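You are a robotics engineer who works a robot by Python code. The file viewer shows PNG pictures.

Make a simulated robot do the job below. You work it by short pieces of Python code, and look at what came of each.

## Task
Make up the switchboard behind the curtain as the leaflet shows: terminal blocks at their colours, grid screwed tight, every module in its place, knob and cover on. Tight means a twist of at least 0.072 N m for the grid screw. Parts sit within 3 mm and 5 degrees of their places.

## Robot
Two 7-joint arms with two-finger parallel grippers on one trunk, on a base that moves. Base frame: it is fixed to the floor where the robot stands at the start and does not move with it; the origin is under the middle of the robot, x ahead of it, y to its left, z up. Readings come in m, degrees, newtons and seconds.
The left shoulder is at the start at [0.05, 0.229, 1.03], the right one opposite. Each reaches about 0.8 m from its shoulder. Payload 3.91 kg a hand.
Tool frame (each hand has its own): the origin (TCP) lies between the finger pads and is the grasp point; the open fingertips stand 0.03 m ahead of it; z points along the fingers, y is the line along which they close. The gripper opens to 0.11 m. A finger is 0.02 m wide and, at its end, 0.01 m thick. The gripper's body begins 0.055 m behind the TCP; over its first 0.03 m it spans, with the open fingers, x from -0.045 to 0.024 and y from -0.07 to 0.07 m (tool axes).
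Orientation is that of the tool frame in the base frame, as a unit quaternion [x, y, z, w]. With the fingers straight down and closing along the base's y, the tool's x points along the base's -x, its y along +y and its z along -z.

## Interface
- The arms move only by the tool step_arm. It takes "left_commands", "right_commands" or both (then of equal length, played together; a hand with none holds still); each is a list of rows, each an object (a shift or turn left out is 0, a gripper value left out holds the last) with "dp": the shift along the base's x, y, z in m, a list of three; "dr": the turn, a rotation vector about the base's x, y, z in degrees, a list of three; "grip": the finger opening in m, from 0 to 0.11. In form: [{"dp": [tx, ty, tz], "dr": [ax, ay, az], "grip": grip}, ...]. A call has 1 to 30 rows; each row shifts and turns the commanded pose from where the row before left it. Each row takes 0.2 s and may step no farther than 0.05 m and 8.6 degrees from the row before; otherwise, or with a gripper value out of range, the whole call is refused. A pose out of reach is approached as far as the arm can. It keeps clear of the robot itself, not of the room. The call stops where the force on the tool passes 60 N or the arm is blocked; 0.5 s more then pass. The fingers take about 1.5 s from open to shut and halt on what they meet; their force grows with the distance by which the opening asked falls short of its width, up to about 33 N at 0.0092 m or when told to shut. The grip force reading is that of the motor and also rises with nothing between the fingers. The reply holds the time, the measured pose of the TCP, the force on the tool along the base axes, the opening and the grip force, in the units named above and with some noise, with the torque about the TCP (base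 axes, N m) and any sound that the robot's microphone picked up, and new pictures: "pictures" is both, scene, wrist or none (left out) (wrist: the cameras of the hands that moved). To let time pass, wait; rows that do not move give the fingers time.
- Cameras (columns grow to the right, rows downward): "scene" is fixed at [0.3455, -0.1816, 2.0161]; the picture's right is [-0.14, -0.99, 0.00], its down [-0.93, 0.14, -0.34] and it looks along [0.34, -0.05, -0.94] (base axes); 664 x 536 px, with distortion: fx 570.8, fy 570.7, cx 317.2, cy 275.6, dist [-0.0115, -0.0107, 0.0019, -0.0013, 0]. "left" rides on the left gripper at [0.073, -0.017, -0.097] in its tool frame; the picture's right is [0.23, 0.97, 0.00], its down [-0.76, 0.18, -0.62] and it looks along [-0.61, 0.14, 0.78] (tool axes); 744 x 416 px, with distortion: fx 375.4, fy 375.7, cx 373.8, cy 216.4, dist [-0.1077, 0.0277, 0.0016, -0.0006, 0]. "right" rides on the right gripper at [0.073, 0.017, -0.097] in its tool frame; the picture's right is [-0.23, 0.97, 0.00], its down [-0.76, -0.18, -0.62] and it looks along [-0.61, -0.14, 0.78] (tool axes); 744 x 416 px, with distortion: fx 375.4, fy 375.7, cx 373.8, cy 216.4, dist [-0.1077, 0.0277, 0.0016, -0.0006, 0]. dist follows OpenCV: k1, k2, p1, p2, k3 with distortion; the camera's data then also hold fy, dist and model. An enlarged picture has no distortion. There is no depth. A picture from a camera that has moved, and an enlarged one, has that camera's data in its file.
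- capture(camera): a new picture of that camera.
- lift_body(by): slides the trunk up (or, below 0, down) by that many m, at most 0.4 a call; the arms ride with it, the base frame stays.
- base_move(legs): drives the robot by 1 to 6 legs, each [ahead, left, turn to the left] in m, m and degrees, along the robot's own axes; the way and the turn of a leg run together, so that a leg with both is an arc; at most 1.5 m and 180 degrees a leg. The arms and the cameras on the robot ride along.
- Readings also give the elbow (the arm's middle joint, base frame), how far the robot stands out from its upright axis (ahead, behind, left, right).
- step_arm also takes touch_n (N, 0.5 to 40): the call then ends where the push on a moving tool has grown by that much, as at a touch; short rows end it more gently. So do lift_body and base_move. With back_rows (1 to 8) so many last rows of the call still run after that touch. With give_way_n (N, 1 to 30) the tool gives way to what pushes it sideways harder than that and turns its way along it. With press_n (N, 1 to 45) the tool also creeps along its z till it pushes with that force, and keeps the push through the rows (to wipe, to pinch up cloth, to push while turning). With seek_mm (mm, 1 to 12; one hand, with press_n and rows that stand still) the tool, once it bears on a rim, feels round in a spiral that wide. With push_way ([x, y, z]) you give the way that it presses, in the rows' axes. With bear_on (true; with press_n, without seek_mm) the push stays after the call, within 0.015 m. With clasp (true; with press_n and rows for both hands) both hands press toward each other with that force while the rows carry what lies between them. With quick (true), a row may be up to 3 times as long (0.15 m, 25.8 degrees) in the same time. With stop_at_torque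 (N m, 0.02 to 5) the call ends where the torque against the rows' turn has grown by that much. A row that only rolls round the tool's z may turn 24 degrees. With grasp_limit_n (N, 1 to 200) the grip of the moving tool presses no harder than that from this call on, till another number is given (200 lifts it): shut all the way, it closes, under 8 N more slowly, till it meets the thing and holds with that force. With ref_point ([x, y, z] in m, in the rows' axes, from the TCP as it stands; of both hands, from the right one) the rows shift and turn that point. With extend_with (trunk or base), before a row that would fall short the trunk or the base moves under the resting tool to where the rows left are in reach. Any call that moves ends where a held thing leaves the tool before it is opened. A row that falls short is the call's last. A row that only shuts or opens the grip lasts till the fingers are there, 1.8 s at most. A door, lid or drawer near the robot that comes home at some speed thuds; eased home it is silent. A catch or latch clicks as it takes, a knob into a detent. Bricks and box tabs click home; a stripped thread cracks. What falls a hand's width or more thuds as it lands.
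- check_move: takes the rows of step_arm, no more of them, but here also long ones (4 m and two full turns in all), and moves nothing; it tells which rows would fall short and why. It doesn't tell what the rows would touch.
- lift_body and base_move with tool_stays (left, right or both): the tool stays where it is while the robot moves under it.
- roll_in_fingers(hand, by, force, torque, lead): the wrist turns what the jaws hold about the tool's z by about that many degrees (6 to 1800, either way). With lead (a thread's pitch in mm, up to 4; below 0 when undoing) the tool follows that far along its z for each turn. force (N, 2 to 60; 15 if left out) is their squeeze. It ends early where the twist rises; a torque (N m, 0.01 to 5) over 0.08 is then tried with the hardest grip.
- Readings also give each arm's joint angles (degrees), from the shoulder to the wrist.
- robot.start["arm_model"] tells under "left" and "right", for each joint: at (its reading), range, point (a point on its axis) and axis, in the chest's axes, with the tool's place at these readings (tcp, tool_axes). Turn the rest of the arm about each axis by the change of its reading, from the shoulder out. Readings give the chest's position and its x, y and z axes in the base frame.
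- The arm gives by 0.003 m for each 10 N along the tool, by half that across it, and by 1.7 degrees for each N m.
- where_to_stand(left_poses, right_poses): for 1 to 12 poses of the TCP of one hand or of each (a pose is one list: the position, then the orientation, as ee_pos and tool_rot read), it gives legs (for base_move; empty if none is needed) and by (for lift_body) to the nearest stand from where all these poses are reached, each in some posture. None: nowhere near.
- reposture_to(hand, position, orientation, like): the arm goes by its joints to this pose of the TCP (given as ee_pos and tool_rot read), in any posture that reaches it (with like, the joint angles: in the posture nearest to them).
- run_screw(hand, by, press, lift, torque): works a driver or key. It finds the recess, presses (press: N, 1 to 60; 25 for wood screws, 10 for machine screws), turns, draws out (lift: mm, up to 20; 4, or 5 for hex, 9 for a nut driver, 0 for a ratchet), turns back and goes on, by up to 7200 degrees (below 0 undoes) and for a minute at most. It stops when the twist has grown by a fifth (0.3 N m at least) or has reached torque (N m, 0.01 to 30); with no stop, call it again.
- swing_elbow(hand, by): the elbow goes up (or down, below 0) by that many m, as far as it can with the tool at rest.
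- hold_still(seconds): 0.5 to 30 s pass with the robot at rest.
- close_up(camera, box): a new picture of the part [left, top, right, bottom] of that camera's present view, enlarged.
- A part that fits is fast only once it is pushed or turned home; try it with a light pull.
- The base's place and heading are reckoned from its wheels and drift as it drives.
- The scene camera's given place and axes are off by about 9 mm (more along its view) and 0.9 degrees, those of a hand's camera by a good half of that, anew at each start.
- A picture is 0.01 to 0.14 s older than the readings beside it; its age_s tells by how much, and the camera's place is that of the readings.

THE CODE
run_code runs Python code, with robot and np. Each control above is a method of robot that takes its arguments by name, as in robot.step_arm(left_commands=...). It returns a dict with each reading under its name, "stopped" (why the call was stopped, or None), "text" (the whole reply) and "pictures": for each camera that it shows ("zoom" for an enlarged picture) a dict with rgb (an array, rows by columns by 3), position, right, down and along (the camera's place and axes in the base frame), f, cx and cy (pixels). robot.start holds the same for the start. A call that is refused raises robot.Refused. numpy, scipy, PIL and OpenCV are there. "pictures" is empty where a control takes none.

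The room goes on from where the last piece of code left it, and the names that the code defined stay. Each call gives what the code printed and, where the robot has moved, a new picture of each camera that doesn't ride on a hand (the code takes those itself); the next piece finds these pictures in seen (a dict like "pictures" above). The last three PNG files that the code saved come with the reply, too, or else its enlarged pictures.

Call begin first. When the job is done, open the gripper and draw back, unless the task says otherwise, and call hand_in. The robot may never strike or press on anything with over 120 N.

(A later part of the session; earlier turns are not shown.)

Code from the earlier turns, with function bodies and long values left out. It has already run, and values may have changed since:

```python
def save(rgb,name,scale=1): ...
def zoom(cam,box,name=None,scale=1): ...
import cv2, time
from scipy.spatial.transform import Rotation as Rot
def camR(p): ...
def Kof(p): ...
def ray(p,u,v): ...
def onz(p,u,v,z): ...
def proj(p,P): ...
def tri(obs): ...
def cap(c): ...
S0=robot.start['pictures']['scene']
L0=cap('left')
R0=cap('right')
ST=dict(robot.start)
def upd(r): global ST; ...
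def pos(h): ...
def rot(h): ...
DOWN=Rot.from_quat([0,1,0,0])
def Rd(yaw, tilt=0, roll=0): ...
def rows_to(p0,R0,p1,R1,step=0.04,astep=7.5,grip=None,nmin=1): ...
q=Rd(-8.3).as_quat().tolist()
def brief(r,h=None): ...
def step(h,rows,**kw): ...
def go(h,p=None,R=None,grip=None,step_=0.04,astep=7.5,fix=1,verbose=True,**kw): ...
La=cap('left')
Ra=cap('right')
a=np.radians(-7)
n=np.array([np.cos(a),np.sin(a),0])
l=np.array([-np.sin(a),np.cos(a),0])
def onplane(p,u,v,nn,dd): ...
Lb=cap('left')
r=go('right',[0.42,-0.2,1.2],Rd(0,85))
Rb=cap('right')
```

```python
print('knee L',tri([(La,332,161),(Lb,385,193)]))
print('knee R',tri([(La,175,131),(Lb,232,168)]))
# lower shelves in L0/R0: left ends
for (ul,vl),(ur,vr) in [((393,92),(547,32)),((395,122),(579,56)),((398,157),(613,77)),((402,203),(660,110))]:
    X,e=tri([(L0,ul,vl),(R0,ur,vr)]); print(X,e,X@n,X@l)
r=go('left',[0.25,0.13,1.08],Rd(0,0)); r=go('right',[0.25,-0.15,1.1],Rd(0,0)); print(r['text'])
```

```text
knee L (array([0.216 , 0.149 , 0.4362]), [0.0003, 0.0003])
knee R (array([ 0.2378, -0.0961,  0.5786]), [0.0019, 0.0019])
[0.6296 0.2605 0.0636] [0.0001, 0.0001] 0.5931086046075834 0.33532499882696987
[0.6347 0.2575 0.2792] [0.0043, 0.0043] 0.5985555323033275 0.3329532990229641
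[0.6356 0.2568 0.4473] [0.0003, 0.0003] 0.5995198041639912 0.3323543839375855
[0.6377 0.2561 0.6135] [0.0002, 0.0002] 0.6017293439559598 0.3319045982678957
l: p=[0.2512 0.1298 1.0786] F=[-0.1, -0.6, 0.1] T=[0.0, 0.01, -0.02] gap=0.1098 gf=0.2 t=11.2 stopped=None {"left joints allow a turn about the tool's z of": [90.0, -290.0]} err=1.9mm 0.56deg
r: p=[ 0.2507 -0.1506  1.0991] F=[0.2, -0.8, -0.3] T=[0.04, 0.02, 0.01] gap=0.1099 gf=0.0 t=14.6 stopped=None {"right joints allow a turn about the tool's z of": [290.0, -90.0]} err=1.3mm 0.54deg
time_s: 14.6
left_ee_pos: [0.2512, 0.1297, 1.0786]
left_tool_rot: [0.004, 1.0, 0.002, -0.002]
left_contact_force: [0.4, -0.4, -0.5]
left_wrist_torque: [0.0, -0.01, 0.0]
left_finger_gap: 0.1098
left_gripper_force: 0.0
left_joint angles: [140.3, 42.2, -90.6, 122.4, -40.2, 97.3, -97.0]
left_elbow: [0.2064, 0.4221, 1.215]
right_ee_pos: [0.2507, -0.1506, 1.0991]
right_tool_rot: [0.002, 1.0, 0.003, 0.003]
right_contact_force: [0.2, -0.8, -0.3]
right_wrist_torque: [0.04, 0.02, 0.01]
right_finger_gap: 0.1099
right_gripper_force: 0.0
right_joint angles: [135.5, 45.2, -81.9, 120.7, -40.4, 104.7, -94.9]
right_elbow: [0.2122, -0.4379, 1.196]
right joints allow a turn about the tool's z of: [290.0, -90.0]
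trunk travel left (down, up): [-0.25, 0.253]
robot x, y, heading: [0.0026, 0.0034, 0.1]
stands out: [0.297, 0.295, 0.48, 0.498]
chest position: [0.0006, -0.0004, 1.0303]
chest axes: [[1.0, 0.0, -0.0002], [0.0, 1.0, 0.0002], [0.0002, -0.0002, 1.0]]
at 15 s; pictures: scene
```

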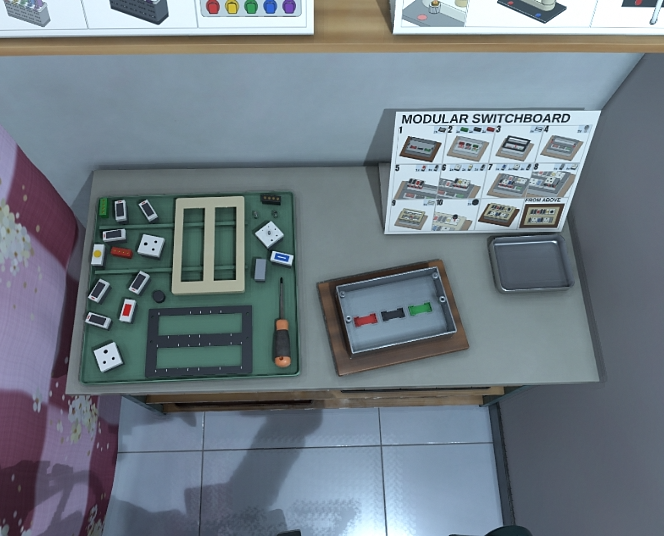

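```python
for i in range(10):
    r=upd(robot.hold_still(seconds=0.7)); print(ST['time_s'],pos('left'),ST['left_tool_rot'],pos('right'),ST['right_tool_rot'],ST['chest position'],ST['robot x, y, heading'])
go('left',[0.2,0.15,1.05],Rd(0,0)); r=go('right',[0.2,-0.15,1.05],Rd(0,0)); print(ST['stands out'])
r=upd(robot.lift_body(by=0.12)); print(r['text'])
```

```text
15.9 [0.2512 0.1299 1.0786] [0.004, 1.0, 0.002, -0.002] [ 0.2507 -0.1504  1.0992] [0.002, 1.0, 0.003, 0.003] [0.0007, -0.0002, 1.0304] [0.0026, 0.0034, 0.1]
16.6 [0.2512 0.1299 1.0786] [0.004, 1.0, 0.002, -0.002] [ 0.2507 -0.1504  1.0992] [0.002, 1.0, 0.003, 0.003] [0.0007, -0.0002, 1.0304] [0.0026, 0.0034, 0.1]
17.3 [0.2512 0.1299 1.0786] [0.004, 1.0, 0.002, -0.002] [ 0.2507 -0.1504  1.0992] [0.002, 1.0, 0.003, 0.003] [0.0007, -0.0002, 1.0304] [0.0026, 0.0034, 0.1]
18.0 [0.2512 0.1299 1.0786] [0.004, 1.0, 0.002, -0.002] [ 0.2507 -0.1504  1.0992] [0.002, 1.0, 0.003, 0.003] [0.0007, -0.0002, 1.0304] [0.0026, 0.0034, 0.1]
18.7 [0.2512 0.1299 1.0786] [0.004, 1.0, 0.002, -0.002] [ 0.2507 -0.1504  1.0992] [0.002, 1.0, 0.003, 0.003] [0.0007, -0.0002, 1.0304] [0.0026, 0.0034, 0.1]
19.4 [0.2512 0.1299 1.0786] [0.004, 1.0, 0.002, -0.002] [ 0.2507 -0.1504  1.0992] [0.002, 1.0, 0.003, 0.003] [0.0007, -0.0002, 1.0304] [0.0026, 0.0034, 0.1]
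20.1 [0.2512 0.1299 1.0786] [0.004, 1.0, 0.002, -0.002] [ 0.2507 -0.1504  1.0992] [0.002, 1.0, 0.003, 0.003] [0.0007, -0.0002, 1.0304] [0.0026, 0.0034, 0.1]
20.8 [0.2512 0.1299 1.0786] [0.004, 1.0, 0.002, -0.002] [ 0.2507 -0.1504  1.0992] [0.002, 1.0, 0.003, 0.003] [0.0007, -0.0002, 1.0304] [0.0026, 0.0034, 0.1]
21.5 [0.2512 0.1299 1.0786] [0.004, 1.0, 0.002, -0.002] [ 0.2507 -0.1504  1.0992] [0.002, 1.0, 0.003, 0.003] [0.0007, -0.0002, 1.0304] [0.0026, 0.0034, 0.1]
22.2 [0.2512 0.1299 1.0786] [0.004, 1.0, 0.002, -0.002] [ 0.2507 -0.1504  1.0992] [0.002, 1.0, 0.003, 0.003] [0.0007, -0.0002, 1.0304] [0.0026, 0.0034, 0.1]
l: p=[0.2001 0.15   1.0513] F=[0.4, -0.7, -0.6] T=[-0.03, -0.04, 0.01] gap=0.1098 gf=0.0 t=23.8 stopped=None {"left joints allow a turn about the tool's z of": [50.0, -40.0]} err=1.3mm 0.28deg
r: p=[ 0.2004 -0.151   1.0502] F=[0.3, -0.1, 0.1] T=[0.0, -0.01, 0.04] gap=0.1099 gf=0.1 t=25.4 stopped=None {"right joints allow a turn about the tool's z of": [40.0, -50.0]} err=1.1mm 0.40deg
[0.295, 0.295, 0.507, 0.508]
time_s: 27.4
left_ee_pos: [0.2001, 0.1501, 1.1699]
left_tool_rot: [0.002, 1.0, 0.001, -0.001]
left_contact_force: [0.0, 0.0, -0.1]
left_wrist_torque: [0.03, 0.05, 0.02]
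left_finger_gap: 0.1098
left_gripper_force: 0.0
left_joint angles: [143.3, 48.5, -88.9, 135.0, -35.9, 93.4, -91.8]
left_elbow: [0.1819, 0.4471, 1.3263]
right_ee_pos: [0.2003, -0.1494, 1.1698]
right_tool_rot: [-0.002, 1.0, -0.001, -0.002]
right_contact_force: [-0.9, -0.7, 0.4]
right_wrist_torque: [0.03, 0.01, 0.0]
right_finger_gap: 0.1099
right_gripper_force: 0.1
right_joint angles: [136.0, 48.1, -81.3, 135.0, -37.4, 96.3, -87.8]
right_elbow: [0.2026, -0.4418, 1.3103]
trunk travel left (down, up): [-0.37, 0.133]
robot x, y, heading: [0.0026, 0.0034, 0.1]
stands out: [0.295, 0.295, 0.507, 0.509]
chest position: [-0.0003, -0.0005, 1.1505]
chest axes: [[1.0, 0.0, -0.0002], [0.0, 1.0, -0.0002], [0.0002, 0.0002, 1.0]]
at 27 s; pictures: scene
```

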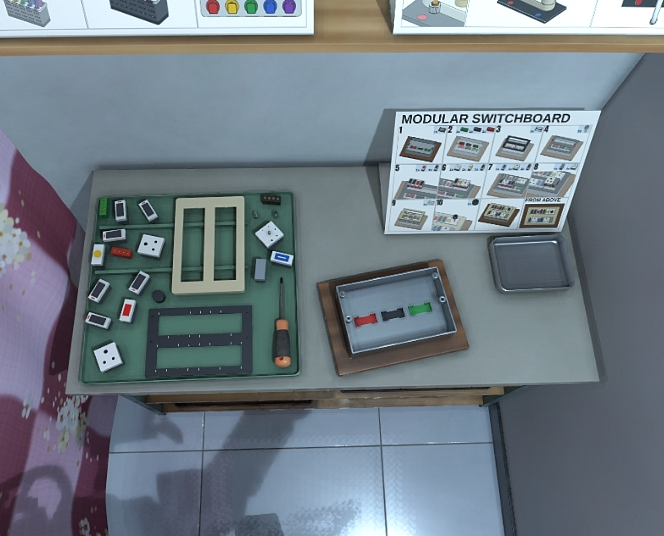

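```python
r=upd(robot.base_move(legs=[[0,-0.13,0],[0,0,-7],[0.2,0,0]])); print(r['text'])
def TF(d,l_,z): return d*n+l_*l+np.array([0,0,z])
def dl(P): P=np.array(P); return np.array([P@n,P@l,P[2]])
b=ST['robot x, y, heading']; print(dl([b[0],b[1],0]))
go('left',TF(0.5,0.0,1.08),Rd(-7,-40)); La=cap('left'); save(La['rgb'],'a.png')
go('left',TF(0.5,-0.1,1.08),Rd(-7,-40)); Lb=cap('left'); save(Lb['rgb'],'b.png')
```

```text
time_s: 34.3
left_ee_pos: [0.4144, -0.0282, 1.1706]
left_tool_rot: [0.062, 0.998, 0.001, -0.001]
left_contact_force: [0.4, -0.4, 0.1]
left_wrist_torque: [0.0, 0.04, -0.01]
left_finger_gap: 0.1098
left_gripper_force: 0.1
left_joint angles: [143.3, 48.4, -88.9, 134.9, -35.8, 93.4, -91.8]
left_elbow: [0.4273, 0.2685, 1.3264]
right_ee_pos: [0.3786, -0.3238, 1.1705]
right_tool_rot: [0.056, 0.998, -0.002, -0.002]
right_contact_force: [-0.7, -0.3, 0.2]
right_wrist_torque: [0.02, -0.01, 0.0]
right_finger_gap: 0.1099
right_gripper_force: 0.2
right_joint angles: [136.1, 47.9, -81.3, 134.9, -37.3, 96.4, -87.7]
right_elbow: [0.3439, -0.62, 1.3123]
trunk travel left (down, up): [-0.37, 0.133]
robot x, y, heading: [0.1972, -0.1539, -6.7]
stands out: [0.295, 0.295, 0.507, 0.508]
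chest position: [0.196, -0.1526, 1.1511]
chest axes: [[0.993, -0.1183, -0.0004], [0.1183, 0.993, 0.0], [0.0004, 0.0, 1.0]]
[ 0.2145 -0.1287  0.    ]
l: p=[ 0.4959 -0.0599  1.082 ] F=[-0.4, 0.5, -0.3] T=[0.01, -0.03, -0.01] gap=0.1098 gf=0.0 t=36.5 stopped=None {"left joints allow a turn about the tool's z of": [80.0, -310.0]} err=2.3mm 0.16deg
l: p=[ 0.4845 -0.1609  1.0813] F=[-0.3, 0.2, 0.5] T=[0.0, 0.01, 0.01] gap=0.1098 gf=0.0 t=38.2 stopped=None {"left joints allow a turn about the tool's z of": [90.0, -320.0]} err=1.5mm 0.30deg
at 38 s; pictures: scene, a.png, b.png
```

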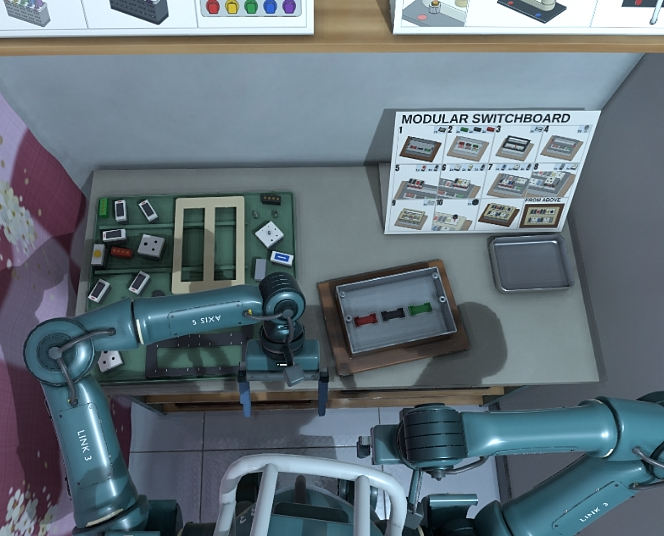

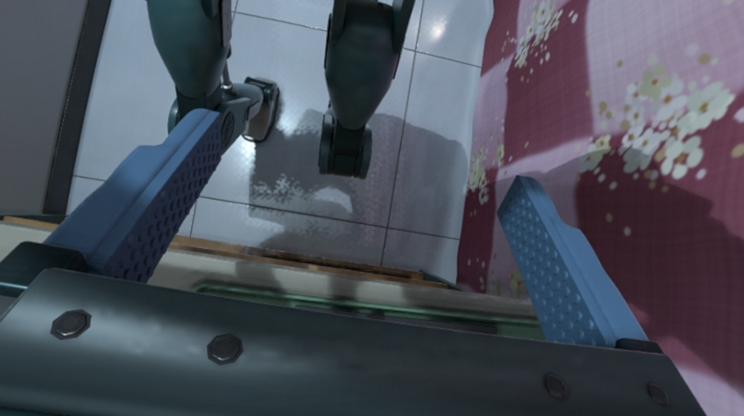

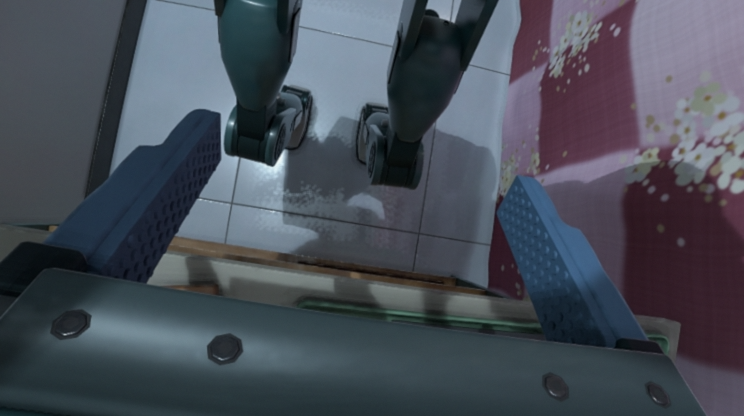

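```python
X,e=tri([(La,343,176),(Lb,394,186)]); print('knee',dl(X),e)
X,e=tri([(La,422,271),(Lb,456,277)]); print('shelf',dl(X),e)
X,e=tri([(La,258,141),(Lb,295,150)]); print('toe',dl(X),e)
go('left',TF(0.55,-0.1,1.02),Rd(-7,-65)); Lc=cap('left'); save(Lc['rgb'],'a.png')
go('left',TF(0.55,0.0,1.02),Rd(-7,-65)); Ld=cap('left'); save(Ld['rgb'],'b.png')
```

```text
knee [0.4066 0.0196 0.4423] [0.0003, 0.0003]
shelf [0.6002 0.3251 0.0899] [0.0011, 0.0011]
toe [ 0.3098 -0.2256  0.0928] [0.0017, 0.0017]
l: p=[ 0.5347 -0.1656  1.0203] F=[-0.1, 0.5, 0.1] T=[0.0, 0.03, 0.0] gap=0.1098 gf=0.1 t=40.2 stopped=None {"left joints allow a turn about the tool's z of": [70.0, -310.0]} err=1.2mm 0.21deg
l: p=[ 0.5474 -0.0661  1.0202] F=[-0.8, 1.2, 0.2] T=[-0.01, 0.0, 0.01] gap=0.1098 gf=0.0 t=42.1 stopped=None {"left joints allow a turn about the tool's z of": [50.0, -320.0]} err=1.8mm 0.39deg
at 42 s; pictures: scene, a.png, b.png
```

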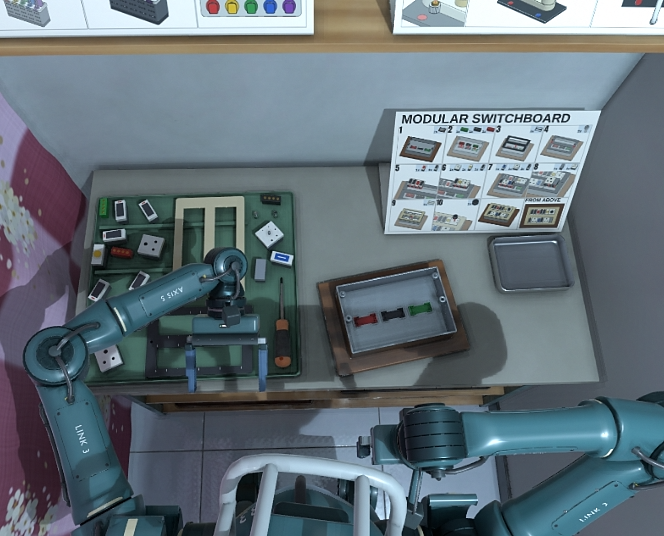

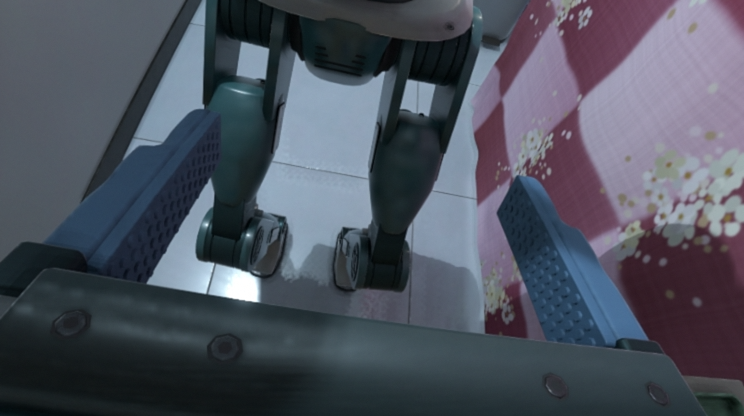

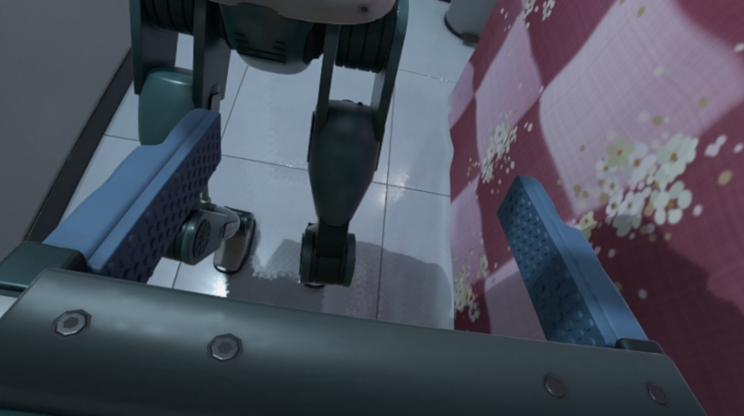

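```python
b=np.array(ST['robot x, y, heading']); c0=dl([b[0],b[1],0])
for nm,a_,b_ in [('thigh top',(418,112),(348,102)),('hip outer',(480,20),(408,10)),('plate low outer',(452,130),(387,112)),('belly',(451,28),(363,9)),('knee out',(405,291),(352,286))]:
    X,e=tri([(Lc,*a_),(Ld,*b_)]); print(nm,dl(X)-c0,e)
go('left',TF(0.55,0.05,1.12),Rd(-7,0))
go('right',TF(0.46,-0.33,1.12),Rd(-7,0))
print(ST['left_joint angles'],ST['right_joint angles'],ST['stands out'])
q=Rd(-8.3).as_quat().tolist()
print(robot.where_to_stand(left_poses=[TF(0.98,0.345,0.85).tolist()+q,TF(0.99,-0.045,0.85).tolist()+q,TF(0.72,-0.317,0.87).tolist()+q])['text'])
print(robot.where_to_stand(left_poses=[TF(1.1,0.0,0.85).tolist()+q])['text'])
```

```text
thigh top [0.0124 0.1199 0.7274] [0.0026, 0.0026]
hip outer [-0.0892  0.1753  0.8254] [0.0045, 0.0045]
plate low outer [0.0148 0.1779 0.7183] [0.0035, 0.0035]
belly [0.0076 0.1146 0.8698] [0.0008, 0.0008]
knee out [0.1948 0.192  0.4518] [0.0013, 0.0013]
l: p=[ 0.554  -0.0188  1.1204] F=[-0.7, 0.1, 0.0] T=[-0.01, -0.02, 0.0] gap=0.1098 gf=0.0 t=44.8 stopped=None {"left joints allow a turn about the tool's z of": [70.0, -300.0]} err=2.5mm 0.61deg
r: p=[ 0.4178 -0.3825  1.1231] F=[1.2, 0.0, 0.9] T=[0.02, 0.04, 0.03] gap=0.1099 gf=0.1 t=46.5 stopped=None {"right joints allow a turn about the tool's z of": [280.0, -80.0]} err=3.6mm 0.00deg
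[127.2, 49.3, -99.5, 121.3, -59.6, 94.5, -109.5] [126.9, 60.9, -87.3, 138.3, -51.7, 98.9, -98.9] [0.383, 0.295, 0.514, 0.548]
legs: [[0.075, 0.15, 0.0], [0.0, 0.0, -60.0]]
by: -0.1
legs: None
by: None
at 47 s; pictures: scene
```

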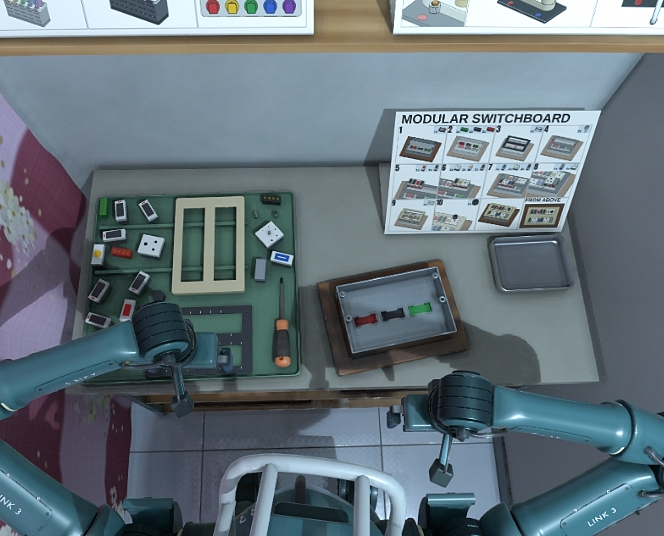

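```python
p0=pos('left'); acc=np.zeros(3)
def t(dp,nr=1,pad=0):
    global acc
    r=step('left',[{'dp':(np.array(dp)/nr).tolist()}]*nr+[{}]*pad); acc=acc+dp
    print(ST['time_s'],'cmd',acc*1000,'meas',(pos('left')-p0)*1000,np.array(ST['chest position']))
t([0,0,0]); t([0,0,0]); t([0.12,0,0],3); t([0,0,0]); t([0,0,0]); t([0,0,0],1,4)
t([0,0,-0.08],2); t([0,0,0]); t([0,0,0],1,4)
for i in range(4): t([0.0005,0,0])
for i in range(4): t([0,-0.0005,0])
t([-0.12,0,0.08],4,3); t([0,0,0])
```

```text
46.8 cmd [0. 0. 0.] meas [ 0.1 -0.1 -0.1] [ 0.1968 -0.1515  1.1502]
47.1 cmd [0. 0. 0.] meas [ 0.2 -0.1  0. ] [ 0.1969 -0.1516  1.1502]
48.2 cmd [120.   0.   0.] meas [119.2  -0.5   2.7] [ 0.1968 -0.1532  1.1495]
48.4 cmd [120.   0.   0.] meas [119.1  -0.4   2.7] [ 0.1969 -0.1531  1.1496]
48.7 cmd [120.   0.   0.] meas [119.   -0.4   2.9] [ 0.1968 -0.153   1.1496]
49.8 cmd [120.   0.   0.] meas [119.   -0.4   2.9] [ 0.1969 -0.1531  1.1496]
50.7 cmd [120.   0. -80.] meas [121.5   0.2 -80.1] [ 0.1968 -0.1531  1.1493]
51.0 cmd [120.   0. -80.] meas [122.    0.1 -80.2] [ 0.1969 -0.1531  1.1493]
52.1 cmd [120.   0. -80.] meas [121.9   0.  -80. ] [ 0.1969 -0.1531  1.1493]
52.4 cmd [120.5   0.  -80. ] meas [121.9   0.1 -80. ] [ 0.1969 -0.1531  1.1493]
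52.7 cmd [121.   0. -80.] meas [121.9   0.1 -80. ] [ 0.1969 -0.1531  1.1493]
53.2 cmd [121.5   0.  -80. ] meas [120.6   1.6 -80.7] [ 0.1969 -0.1531  1.1493]
53.6 cmd [122.   0. -80.] meas [121.2   1.4 -80.5] [ 0.1969 -0.1531  1.1493]
54.1 cmd [122.   -0.5 -80. ] meas [121.8   0.9 -80.2] [ 0.1969 -0.1531  1.1493]
54.4 cmd [122.  -1. -80.] meas [121.8   0.9 -80.2] [ 0.1969 -0.1531  1.1493]
55.1 cmd [122.   -1.5 -80. ] meas [121.7  -0.3 -80.8] [ 0.1968 -0.153   1.1493]
55.5 cmd [122.  -2. -80.] meas [121.9  -0.3 -79.3] [ 0.1969 -0.1531  1.1493]
57.0 cmd [ 2. -2.  0.] meas [ 1.6  2.8 -0.3] [ 0.1968 -0.1531  1.1491]
57.3 cmd [ 2. -2.  0.] meas [ 1.8  2.7 -0.5] [ 0.1969 -0.1531  1.1491]
at 57 s; pictures: scene
```

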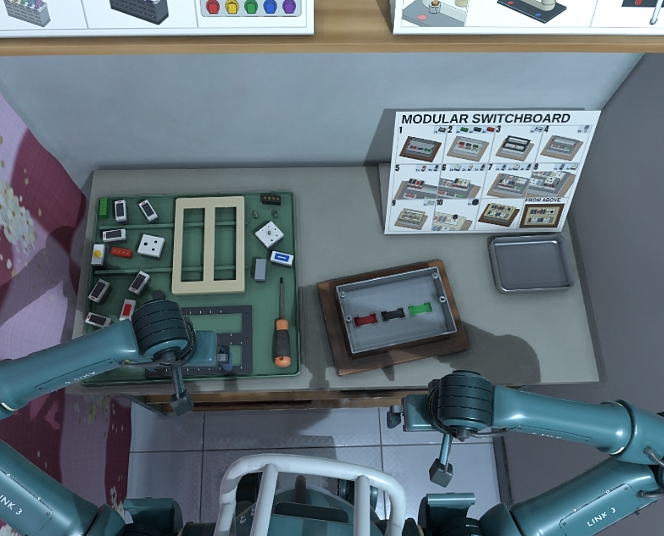

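```python
b=np.array(ST['robot x, y, heading']); c0=dl([b[0],b[1],0]); print(c0)
r=upd(robot.base_move(legs=[[0,0.05,0],[0,0,-45]],touch_n=10)); print(brief(r)); 
b=np.array(ST['robot x, y, heading']); c0=dl([b[0],b[1],0]); print(c0,b)
d=TF(0.275,-0.06,0)-np.array([b[0],b[1],0]); h=np.radians(b[2])
r=upd(robot.base_move(legs=[[d[0]*np.cos(h)+d[1]*np.sin(h),-d[0]*np.sin(h)+d[1]*np.cos(h),0]],touch_n=10)); print(r['text'])
b=np.array(ST['robot x, y, heading']); c0=dl([b[0],b[1],0]); print(c0,b)
```

```text
[ 0.2142 -0.1265  0.    ]
l: p=[ 0.5486 -0.2651  1.1202] F=[0.0, 0.0, -0.1] T=[0.01, 0.01, 0.04] gap=0.1098 gf=0.1 r: p=[ 0.1913 -0.4217  1.1221] F=[-0.7, 0.1, -0.4] T=[-0.01, -0.04, 0.01] gap=0.1099 gf=0.1 t=65.3 stopped=None 
[ 0.2088 -0.0769  0.    ] [  0.1979  -0.1018 -52.4   ]
time_s: 67.5
left_ee_pos: [0.6141, -0.2576, 1.1212]
left_tool_rot: [0.447, 0.895, 0.004, 0.001]
left_contact_force: [0.7, 0.1, 0.3]
left_wrist_torque: [0.01, -0.01, -0.03]
left_finger_gap: 0.1098
left_gripper_force: 0.1
left_joint angles: [127.5, 49.3, -99.9, 120.8, -59.7, 94.5, -110.1]
left_elbow: [0.7643, 0.0037, 1.277]
right_ee_pos: [0.2574, -0.4142, 1.122]
right_tool_rot: [0.444, 0.896, -0.001, 0.0]
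right_contact_force: [0.5, -0.1, 0.6]
right_wrist_torque: [-0.02, 0.0, -0.02]
right_finger_gap: 0.1099
right_gripper_force: 0.0
right_joint angles: [127.0, 60.8, -87.1, 138.0, -51.5, 99.2, -98.9]
right_elbow: [-0.0057, -0.5401, 1.2505]
trunk travel left (down, up): [-0.369, 0.134]
robot x, y, heading: [0.2668, -0.0956, -52.6]
stands out: [0.385, 0.295, 0.514, 0.549]
chest position: [0.2683, -0.0955, 1.1486]
chest axes: [[0.6083, -0.7937, 0.0002], [0.7937, 0.6083, 0.0002], [-0.0003, 0.0001, 1.0]]
[ 0.2765 -0.0624  0.    ] [  0.2668  -0.0956 -52.6   ]
at 67 s; pictures: scene
```

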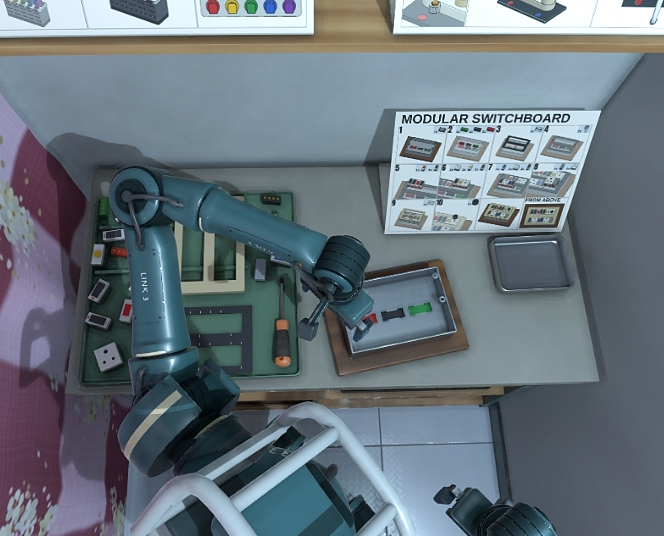

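```python
r=upd(robot.lift_body(by=-0.04)); print(brief(r), ST['chest position'])
def chk(h,wps):
    p0,R0=pos(h),rot(h); rows=[]
    for p,R in wps:
        rows+=rows_to(p0,R0,p,R,step=1,astep=90); p0,R0=np.array(p),R
    return robot.check_move(**{h+'_commands':rows})['text']
for nm,P in dict(green=TF(0.98,0.345,0.85),black=TF(0.99,-0.045,0.85),sock=TF(0.626,0.30,0.85),grid=TF(0.65,0.12,0.84),boxr=TF(0.78,-0.41,0.88),boxl=TF(0.66,-0.24,0.88)).items():
    for yaw in (-7,83,-97):
        print(nm,yaw,chk('left',[(P+[0,0,0.1],Rd(yaw)),(P,Rd(yaw))]))
```

```text
l: p=[ 0.6167 -0.2577  1.0807] F=[-0.8, -0.8, -0.6] T=[0.02, 0.01, -0.02] gap=0.1098 gf=0.1 r: p=[ 0.2582 -0.4141  1.0822] F=[0.8, -0.4, 0.4] T=[-0.01, -0.01, -0.02] gap=0.1099 gf=0.1 t=68.6 stopped=None  [0.2686, -0.096, 1.1106]
green -7 left hand would fall short: row 1, 2 (row 1: joint 7 at its end (1 is at the shoulder); short by 0.081 m and 6.0 degrees; another posture of the arm reaches the last pose; with extend_with the robot looks for a place from which the rows are in reach)
green 83 every row is in reach
green -97 left hand would fall short: row 1, 2 (row 1: joint 6, 7 at its end (1 is at the shoulder); short by 0.365 m and 26.0 degrees; another posture of the arm reaches the last pose; with extend_with the robot looks for a place from which the rows are in reach)
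black -7 every row is in reach
black 83 every row is in reach
black -97 left hand would fall short: row 1, 2 (row 1: joint 7 at its end (1 is at the shoulder); short by 0.169 m and 18.0 degrees; another posture of the arm reaches the last pose; with extend_with the robot looks for a place from which the rows are in reach)
sock -7 left hand would fall short: row 1, 2 (row 1: joint 4 at its end (1 is at the shoulder); short by 0.349 m and 33.0 degrees; another posture of the arm reaches the last pose; with extend_with the robot looks for a place from which the rows are in reach)
sock 83 left hand would fall short: row 1, 2, 3 (row 1: joint 4 at its end (1 is at the shoulder); short by 0.104 m and 28.0 degrees; another posture of the arm reaches the last pose; with extend_with the robot looks for a place from which the rows are in reach)
sock -97 left hand would fall short: row 1, 2 (row 1: joint 4 at its end (1 is at the shoulder); short by 0.349 m and 30.0 degrees; another posture of the arm reaches the last pose; with extend_with the robot looks for a place from which the rows are in reach)
grid -7 left hand would fall short: row 1, 2 (row 1: joint 4 at its end (1 is at the shoulder); short by 0.186 m and 26.0 degrees; the last pose is in reach with the trunk moved by 0.1 m; with extend_with the robot looks for a place from which the rows are in reach)
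grid 83 left hand would fall short: row 1, 2, 3 (row 1: joint 4 at its end (1 is at the shoulder); short by 0.021 m and 9.0 degrees; the last pose is in reach with the trunk moved by 0.1 m; with extend_with the robot looks for a place from which the rows are in reach)
grid -97 left hand would fall short: row 1, 2 (row 1: joint 4 at its end (1 is at the shoulder); short by 0.187 m and 25.0 degrees; the last pose is in reach with the trunk moved by 0.1 m; with extend_with the robot looks for a place from which the rows are in reach)
boxr -7 every row is in reach
boxr 83 every row is in reach
boxr -97 left hand would fall short: row 1, 2 (row 1: joint 7 at its end (1 is at the shoulder); short by 0.036 m and 6.0 degrees; another posture of the arm reaches the last pose; with extend_with the robot looks for a place from which the rows are in reach)
boxl -7 every row is in reach
boxl 83 every row is in reach
boxl -97 every row is in reach
at 69 s; pictures: scene
```

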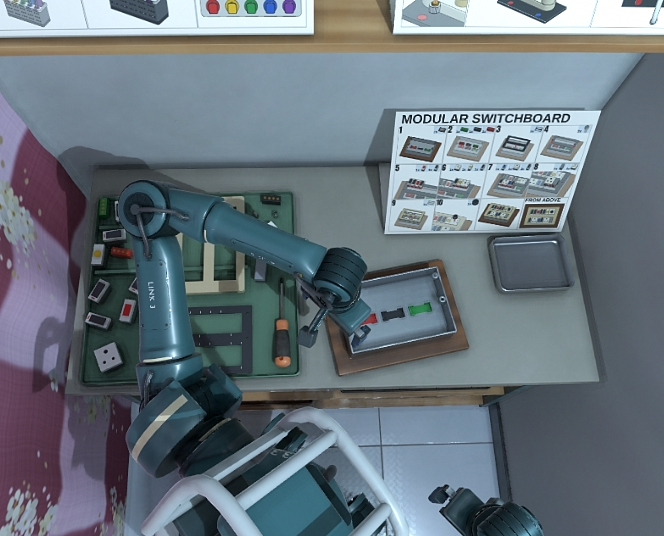

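```python
p0=pos('left'); R0_=rot('left')
def show(tag):
    print(tag,ST['time_s'],((pos('left')-p0)*1000).round(1),(rot('left')*R0_.inv()).as_rotvec(degrees=True).round(2))
rng=np.random.default_rng(0)
for k in range(5):
    d=rng.normal(size=3); d=d/np.linalg.norm(d)*0.05
    step('left',[{'dp':(d/2).tolist()}]*2)
    step('left',[{'dp':(-d/2).tolist()}]*2); show('big')
    for j in range(2):
        step('left',[{'dp':[0,0,0.001]}]*3); step('left',[{'dp':[0,0,-0.001]}]*3); show('   slow')
    step('left',[{'dp':[0,0,0.0001]},{'dp':[0,0,-0.0001]}]*3); show('   dither')
```

```text
big 70.1 [-2.   2.9 -0.4] [0.15 0.05 0.  ]
   slow 71.8 [-0.6 -0.4 -1.7] [ 0.21  0.15 -0.05]
   slow 73.6 [-1.4  0.5 -0.7] [ 0.21  0.15 -0.05]
   dither 74.9 [-1.  -0.3 -0.9] [ 0.21  0.15 -0.05]
big 76.5 [-0.7  0.5 -0.1] [0.05 0.1  0.1 ]
   slow 78.4 [-1.1  0.1 -0.2] [0.26 0.   0.  ]
   slow 80.1 [-0.4 -0.2  1. ] [0.26 0.   0.  ]
   dither 81.4 [-0.3 -0.1  0.9] [0.26 0.   0.  ]
big 83.2 [-1.4  1.2 -0.5] [ 0.26 -0.    0.1 ]
   slow 85.1 [-1.3 -0.3 -1.3] [0.2  0.15 0.  ]
   slow 86.6 [-2.2  1.1 -0.2] [0.2  0.15 0.  ]
   dither 87.9 [-0.5 -0.1 -1.2] [0.2  0.15 0.  ]
big 89.7 [-2.4  1.5 -0.8] [0.2  0.15 0.1 ]
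   slow 91.5 [-1.3  0.1 -1.9] [0.15 0.05 0.1 ]
   slow 93.4 [-1.2 -0.4 -0.4] [ 0.21  0.15 -0.05]
   dither 94.7 [-1.   0.7 -2.3] [ 0.21  0.15 -0.05]
big 96.3 [ 0.3  1.9 -0.9] [ 0.15  0.31 -0.05]
   slow 98.3 [0.1 0.1 0. ] [0.2  0.15 0.  ]
   slow 100.0 [-1.5 -0.1 -0.5] [0.2  0.15 0.  ]
   dither 101.3 [-0.9  0.3 -1.6] [0.2  0.15 0.  ]
at 101 s; pictures: scene
```

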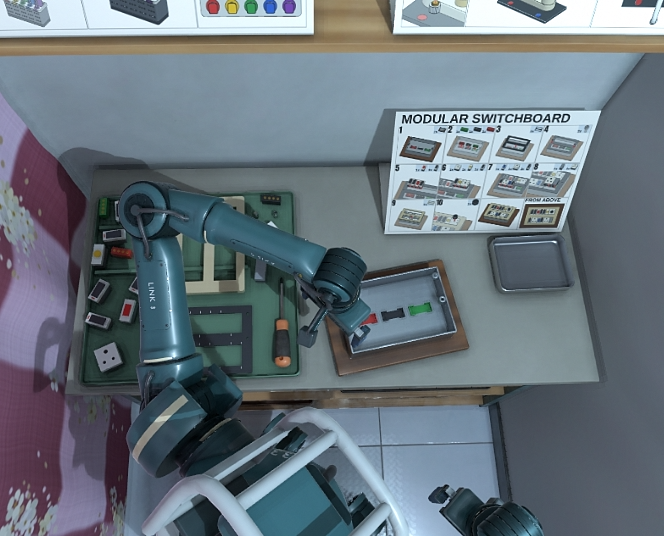

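```python
p0=pos('left')
out=[]
for k in range(14):
    step('left',[{'dp':[0,0,-0.001]}]); out.append(np.r_[ST['time_s'],(pos('left')-p0)*1000+[0,0,k+1]])
print(np.array(out).round(1))
out=[]
for k in range(12):
    step('left',[{'dp':[0,0,-0.0005]}]*4); out.append(np.r_[ST['time_s'],(pos('left')-p0)*1000+[0,0,14+2*(k+1)]])
print(np.array(out).round(1))
out=[]
for k in range(8):
    step('left',[{'dp':[0,0,-0.002]}]*2,touch_n=5); out.append(np.r_[ST['time_s'],(pos('left')-p0)*1000+[0,0,38+4*(k+1)]])
print(np.array(out).round(1))
step('left',[{'dp':[0,0,0.035]}]*2);
```

```text
[[101.7  -0.3   0.3   0.8]
 [102.2   2.4   0.9  -0. ]
 [102.5   2.4   0.9   0.9]
 [103.    1.4  -0.5   1.2]
 [103.5   0.4  -0.1   0.3]
 [104.   -0.7  -0.1   0.3]
 [104.5   0.8   0.   -0.3]
 [105.    0.5   0.9   0.9]
 [105.5  -0.2   0.2   0.4]
 [106.1  -0.7  -0.3  -0.4]
 [106.4  -0.7  -0.3   0.5]
 [107.   -0.5   0.7   1.4]
 [107.5   0.1   0.1  -0.4]
 [108.   -0.6  -0.6  -0.5]]
[[109.1  -1.3  -0.1   1. ]
 [110.1  -0.1  -1.8   0.9]
 [111.   -0.4  -0.4   0.1]
 [112.2  -0.9  -0.4  -0. ]
 [113.   -0.2  -1.3   1.1]
 [114.1  -0.6  -0.2   0.6]
 [115.   -0.5  -0.6   0.2]
 [116.1  -1.4  -1.5  -1.6]
 [117.   -0.2  -1.1   1.1]
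 [118.1  -0.8   0.    1.7]
 [119.2  -1.1   0.2  -0.2]
 [120.2   0.9   0.6   0.4]]
[[120.9   0.6   0.6   0.7]
 [121.7  -1.5  -0.2   1. ]
 [122.5   0.3  -0.7   0.7]
 [123.3  -1.   -1.4   1.2]
 [124.1  -0.8   0.4   1.3]
 [124.9  -1.1   0.3  -0.3]
 [125.7   0.9  -0.5   1. ]
 [126.5  -0.1   0.1  -0.1]]
at 127 s; pictures: scene
```

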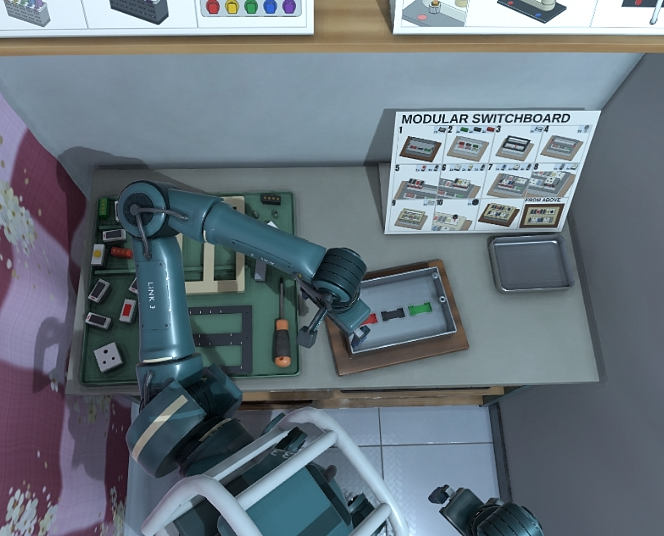

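```python
CMD={h:pos(h) for h in ('left','right')}
def step(h,rows,**kw):
    r=None
    for i in range(0,len(rows),30):
        ch=rows[i:i+30]
        r=upd(robot.step_arm(**{h+'_commands':ch},**kw))
        CMD[h]=CMD[h]+np.sum([x.get('dp',[0,0,0]) for x in ch],axis=0)
        if r['stopped'] or np.linalg.norm(CMD[h]-pos(h))>0.006 or any(k in kw for k in ('press_n','give_way_n','ref_point','extend_with')): CMD[h]=pos(h)
        if r['stopped']: break
    return r
def resync():
    for h in CMD: CMD[h]=pos(h)
def shoulder(h):
    c=np.array(ST['chest position']); a=np.radians(ST['robot x, y, heading'][2]); s=1 if h=='left' else -1
    return c+0.05*np.array([np.cos(a),np.sin(a),0])+s*0.229*np.array([-np.sin(a),np.cos(a),0])
def wrap(a,c=0): return (a-c+180)%360-180+c
def split(R):
    # R = Rz(yaw)*T*DOWN, T a pure tilt
    Q=R*DOWN.inv(); q=Q.as_quat(); yaw=np.degrees(2*np.arctan2(q[2],q[3]))
    return yaw,Rot.from_euler('z',-yaw,degrees=True)*Q
def azim(h,P): d=np.array(P)-shoulder(h); return np.degrees(np.arctan2(d[1],d[0]))
def yaw_now(h):
    y,_=split(rot(h)); j7=ST[h+'_joint angles'][6]; az=wrap(azim(h,pos(h)),-50)
    return wrap(y,az+120+j7) if h=='left' else wrap(y,az-120-j7)
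def plan(h,P,R,yaw=None,polar=True,stp=0.035,astep=7.5):
    p0=CMD[h].copy(); P=np.array(P,float); y0=yaw_now(h); _,T0=split(rot(h)); y1,T1=split(R)
    az0=wrap(azim(h,p0),-50); az1=wrap(azim(h,P),-50)
    y1=wrap(y1,yaw) if yaw is not None else wrap(y1,az1+(120 if h=='left' else -120))
    S=shoulder(h); r0=np.hypot(*(p0-S)[:2]); r1=np.hypot(*(P-S)[:2]); dT=(T1*T0.inv()).as_rotvec()
    def at(t):
        if polar:
            a=np.radians(az0+(az1-az0)*t); rr=r0+(r1-r0)*t; p=np.array([S[0]+rr*np.cos(a),S[1]+rr*np.sin(a),p0[2]+(P[2]-p0[2])*t])
        else: p=p0+(P-p0)*t
        return p,Rot.from_euler('z',y0+(y1-y0)*t,degrees=True)*Rot.from_rotvec(dT*t)*T0*DOWN
    for N in range(1,200):
        W=[at(t) for t in np.linspace(0,1,N+1)]
        rows=[{'dp':(W[i+1][0]-W[i][0]).tolist(),'dr':(W[i+1][1]*W[i][1].inv()).as_rotvec(degrees=True).tolist()} for i in range(N)]
        if max(np.linalg.norm(x['dp']) for x in rows)<=stp and max(np.linalg.norm(x['dr']) for x in rows)<=astep: return rows
def okrows(h,rows):
    k=int(np.ceil(len(rows)/30)); m=[]
    for i in range(0,len(rows),k):
        Rr=Rot.identity()
        for x in rows[i:i+k]: Rr=Rot.from_rotvec(x.get('dr',[0,0,0]),degrees=True)*Rr
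        m.append({'dp':np.sum([x.get('dp',[0,0,0]) for x in rows[i:i+k]],axis=0).tolist(),'dr':Rr.as_rotvec(degrees=True).tolist()})
    t=robot.check_move(**{h+'_commands':m})['text']; return t.startswith('every row'),t
class Stop(Exception): pass
def travel(h,P,R=None,yaw=None,grip=None,polar=True,stp=0.035,astep=7.5,verbose=False,check=True,**kw):
    if R is None: R=Rd(yaw) if yaw is not None else rot(h)
    rows=plan(h,P,R,yaw,polar,stp,astep)
    if check:
        ok,t=okrows(h,rows)
        if not ok: raise Stop('unreachable: '+t)
    if grip is not None:
        for x in rows: x['grip']=float(grip)
    r=step(h,rows,**kw)
    e=np.linalg.norm(np.array(P)-pos(h))
    if verbose or r['stopped'] or e>0.006: print(brief(r,h),f'err={e*1000:.1f}')
    if r['stopped'] and 'touch_n' not in kw: raise Stop(r['stopped'])
    return r
def fine(h,P,R=None,tol=0.0004,ztol=0.0012,nmax=14,atol=0.25,**kw):
    P=np.array(P,float)
    for i in range(nmax):
        e=P-pos(h); dr=(R*rot(h).inv()).as_rotvec(degrees=True) if R is not None else np.zeros(3)
        if np.hypot(e[0],e[1])<tol and abs(e[2])<ztol and np.linalg.norm(dr)<atol: break
        if i>0: CMD[h]=CMD[h]+0.35*(pos(h)-CMD[h])
        d=P-CMD[h]
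        if np.linalg.norm(dr)<atol*0.6: dr=dr*0
        N=int(max(2,np.ceil(np.linalg.norm(d)/0.004),np.ceil(np.linalg.norm(dr)/3)))
        r=step(h,[{'dp':(d/N).tolist(),'dr':(dr*0.8/N).tolist()}]*N,**kw)
        if r['stopped']: print('fine stopped',brief(r,h)); break
    return (P-pos(h))*1000,i
def shot(h,box=None):
    p=zoom(h,box) if box is not None else cap(h)
    p=dict(p); p['tcp']=pos(h); p['hand']=h; p['gap']=ST[h+'_finger_gap']; return p
BOX=TF(0.72,-0.317,0.82)
travel('left',BOX+[-0.03,0,0.17],Rd(3,-15),verbose=True)
print(fine('left',BOX+[-0.03,0,0.17],Rd(3,-15)))
p=shot('left'); save(p['rgb'],'a.png',1.5)
```

```text
l: p=[ 0.6478 -0.4035  0.9885] F=[-0.3, -0.6, 0.5] T=[0.0, 0.01, 0.02] gap=0.1098 gf=0.0 t=129.6 stopped=None {"left joints allow a turn about the tool's z of": [100.0, -260.0]} err=2.6
(array([-0.4994,  0.5169, -0.2   ]), 13)
at 138 s; pictures: scene, a.png
```

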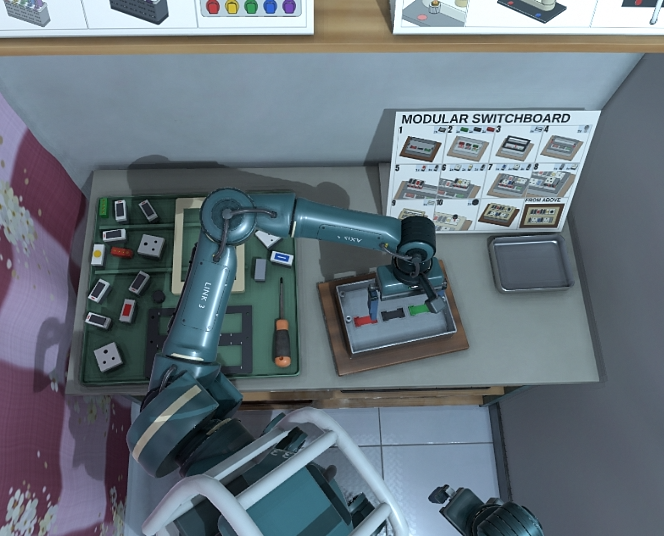

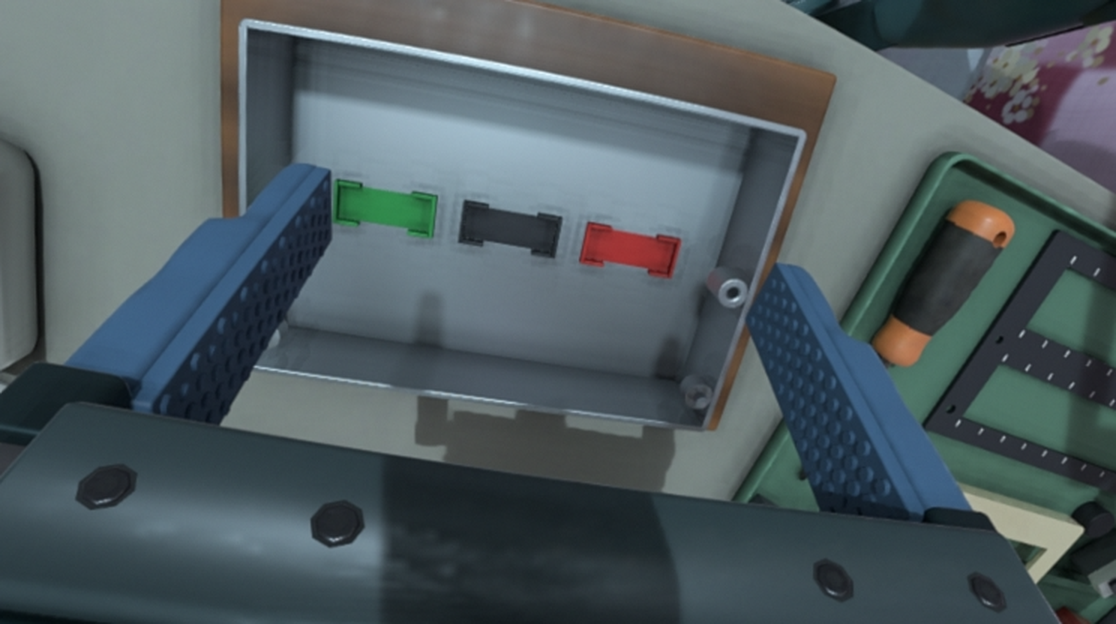

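```python
def blob(p,maskf,near=None,amin=20):
    im=p['rgb'].astype(float); w=maskf(im)
    nlab,lab,st,cen=cv2.connectedComponentsWithStats((w>0.5).astype(np.uint8))
    ids=[i for i in range(1,nlab) if st[i,4]>=amin]
    i=min(ids,key=lambda i:np.linalg.norm(cen[i]-near)) if near is not None else max(ids,key=lambda i:st[i,4])
    m=cv2.dilate((lab==i).astype(np.uint8),np.ones((5,5)))*w
    yy,xx=np.mgrid[:m.shape[0],:m.shape[1]]
    return np.array([(m*xx).sum(),(m*yy).sum()])/m.sum()
redm=lambda im:np.clip((im[...,0]-im[...,1]-10)/50,0,1)
out=[]
for k in range(12):
    step('left',[{'dp':[0,0,0.001*(1 if k%2 else -1)]}]*2)
    p=shot('left'); c=blob(p,redm,np.array([420,167])); X=onz(p,*c,0.82)
    out.append(np.r_[pos('left')*1000,p['position']*1000,X[:2]*1000,c])
out=np.array(out); print((out-out.mean(0)).round(2)); print(out.std(0).round(2))
```

```text
[[ 0.4   0.32 -0.74  0.66 -0.64 -1.69  0.47 -2.31 -1.24 -0.13]
 [-0.7   0.82  1.06 -1.34  0.56  0.21 -1.11 -0.45 -1.18  0.12]
 [-0.4   0.32 -1.44 -0.44  0.86 -0.39 -0.33 -0.17 -0.51 -0.07]
 [-0.1   1.12  0.86 -0.44  0.56  0.51 -0.59  0.22 -0.42 -0.24]
 [ 0.4  -0.98 -0.64 -0.34 -0.74 -0.09 -0.95 -0.46  0.36 -0.01]
 [ 0.6   0.32  1.36  0.66  0.36  2.31  1.15  1.2   0.18 -0.31]
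 [ 0.   -0.58 -1.54  0.96 -0.94 -1.99  0.84 -0.3   0.78  0.58]
 [ 0.1  -0.48  0.46  0.46 -0.64  0.91  0.02 -0.41 -0.07 -0.42]
 [ 0.8  -0.38 -1.24 -0.44 -0.04 -1.39 -0.21  0.24  0.78  0.46]
 [-0.5   0.82  1.66  0.06  0.06  1.01  0.32  0.8   0.42 -0.03]
 [-0.7   0.22 -0.84  0.16  0.96 -0.79  0.15  1.47  0.76  0.33]
 [ 0.1  -1.58  1.06  0.06 -0.34  1.41  0.25  0.17  0.15 -0.27]]
[0.48 0.77 1.13 0.61 0.63 1.26 0.65 0.93 0.68 0.3 ]
at 147 s; pictures: scene
```

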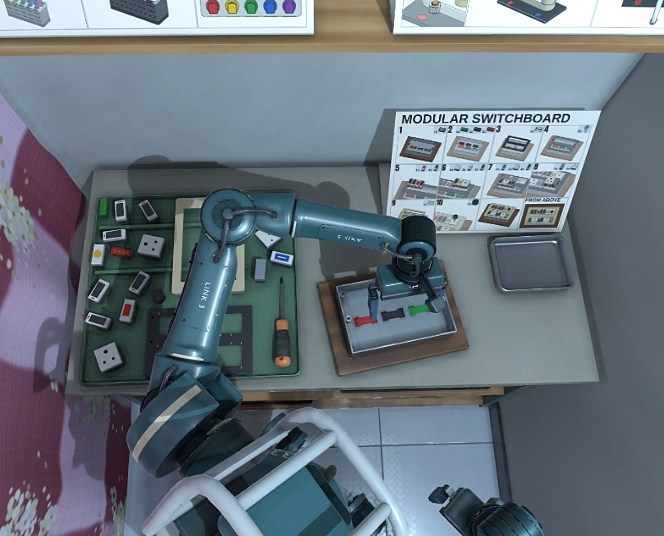

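```python
def nomcam(h):
    s=1 if h=='left' else -1
    return np.array([0.073,-0.017*s,-0.097]),None
# nominal mount from readings
def mount_from(p,R): return R.inv().as_matrix()@camR(p)
Mnom={'left':mount_from(L0,Rot.from_quat([0,1,0,0]))}
print(Mnom['left'])
def ortho(M): u,s,vt=np.linalg.svd(M); return u@vt
az_=np.arctan2(0.017,0.073); 
def nomM(s):
    al=np.array([-0.6065,0.1413*s,0.7825]); ri=np.array([0.227*s,0.9739,0]); dn=np.array([-0.762,0.1776*s,-0.6227]); return ortho(np.c_[ri,dn,al])
Mnom={'left':nomM(1),'right':nomM(-1)}; Cnom={'left':np.array([0.0732,-0.0171,-0.097]),'right':np.array([0.0732,0.0171,-0.097])}
print(Mnom)
def viewpose(h,P,dist,R,uv=(373,150)):
    d=Mnom[h]@np.array([(uv[0]-373.8)/375,(uv[1]-216.4)/375,1]); d/=np.linalg.norm(d)
    return np.array(P)-R.apply(Cnom[h]+dist*d)
def lift(by,**kw):
    r=upd(robot.lift_body(by=by,**kw)); resync(); return r
travel('left',TF(0.75,-0.2,1.0),Rd(20))
lift(0.13); print(ST['chest position'])
G=TF(0.655,0.115,0.81)
for yaw,tilt,roll in [(60,-10,0),(100,-10,0),(140,-10,0),(180,-10,0),(220,-10,0),(260,-10,0),(20,-25,0),(100,-35,0),(180,-35,0),(180,10,0),(140,-15,20),(140,-15,-20)]:
    R=Rd(yaw,tilt,roll); P=viewpose('left',G,0.27,R); print(yaw,tilt,roll,dl(P),okrows('left',plan('left',P,R))[1][:120])
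```

```text
[[ 0.227  -0.762  -0.6065]
 [ 0.9739  0.1776  0.1413]
 [ 0.     -0.6227  0.7825]]
{'left': array([[ 0.227 , -0.762 , -0.6065],
       [ 0.9739,  0.1776,  0.1413],
       [ 0.    , -0.6227,  0.7825]]), 'right': array([[-0.227 , -0.762 , -0.6065],
       [ 0.9739, -0.1776, -0.1413],
       [-0.    , -0.6227,  0.7825]])}
[0.2682, -0.0957, 1.2395]
60 -10 0 [0.655  0.0855 0.9573] left hand would fall short: row 13 (row 13: joint 4 at its end (1 is at the shoulder); short by 0.025 m and 3.0 degrees;
100 -10 0 [0.674  0.0924 0.9573] left hand would fall short: row 13 (row 13: joint 4 at its end (1 is at the shoulder); short by 0.024 m and 6.0 degrees;
140 -10 0 [0.684  0.1099 0.9573] left hand would fall short: row 16, 17 (row 16: joint 4 at its end (1 is at the shoulder); short by 0.016 m and 6.0 degr
180 -10 0 [0.6805 0.1298 0.9573] left hand would fall short: row 19, 20, 21, 22 (row 19: joint 4 at its end (1 is at the shoulder); short by 0.009 m and 
220 -10 0 [0.665  0.1427 0.9573] left hand would fall short: row 21, 22, 23, 24, 25, 26, 27 (row 21: joint 4 at its end (1 is at the shoulder); short by 
260 -10 0 [0.6449 0.1427 0.9573] left hand would fall short: row 12, 13, 14, 15, 16, 17 (row 12: joint 4 at its end (1 is at the shoulder); short by 0.01
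20 -25 0 [0.6709 0.1101 0.9593] every row is in reach
100 -35 0 [0.655  0.1544 0.955 ] every row is in reach
180 -35 0 [0.6162 0.1219 0.955 ] left hand would fall short: row 13, 14, 15, 16, 17, 18, 19, 20, 21, 22 (row 13: joint 4 at its end (1 is at the shoulder
180 10 0 [0.7289 0.1357 0.9391] every row is in reach
140 -15 20 [0.7006 0.1591 0.9461] every row is in reach
140 -15 -20 [0.645  0.0736 0.9541] left hand would fall short: row 9, 10, 11, 12, 13, 14, 15, 16 (row 9: joint 4 at its end (1 is at the shoulder); short b
at 150 s; pictures: scene
```

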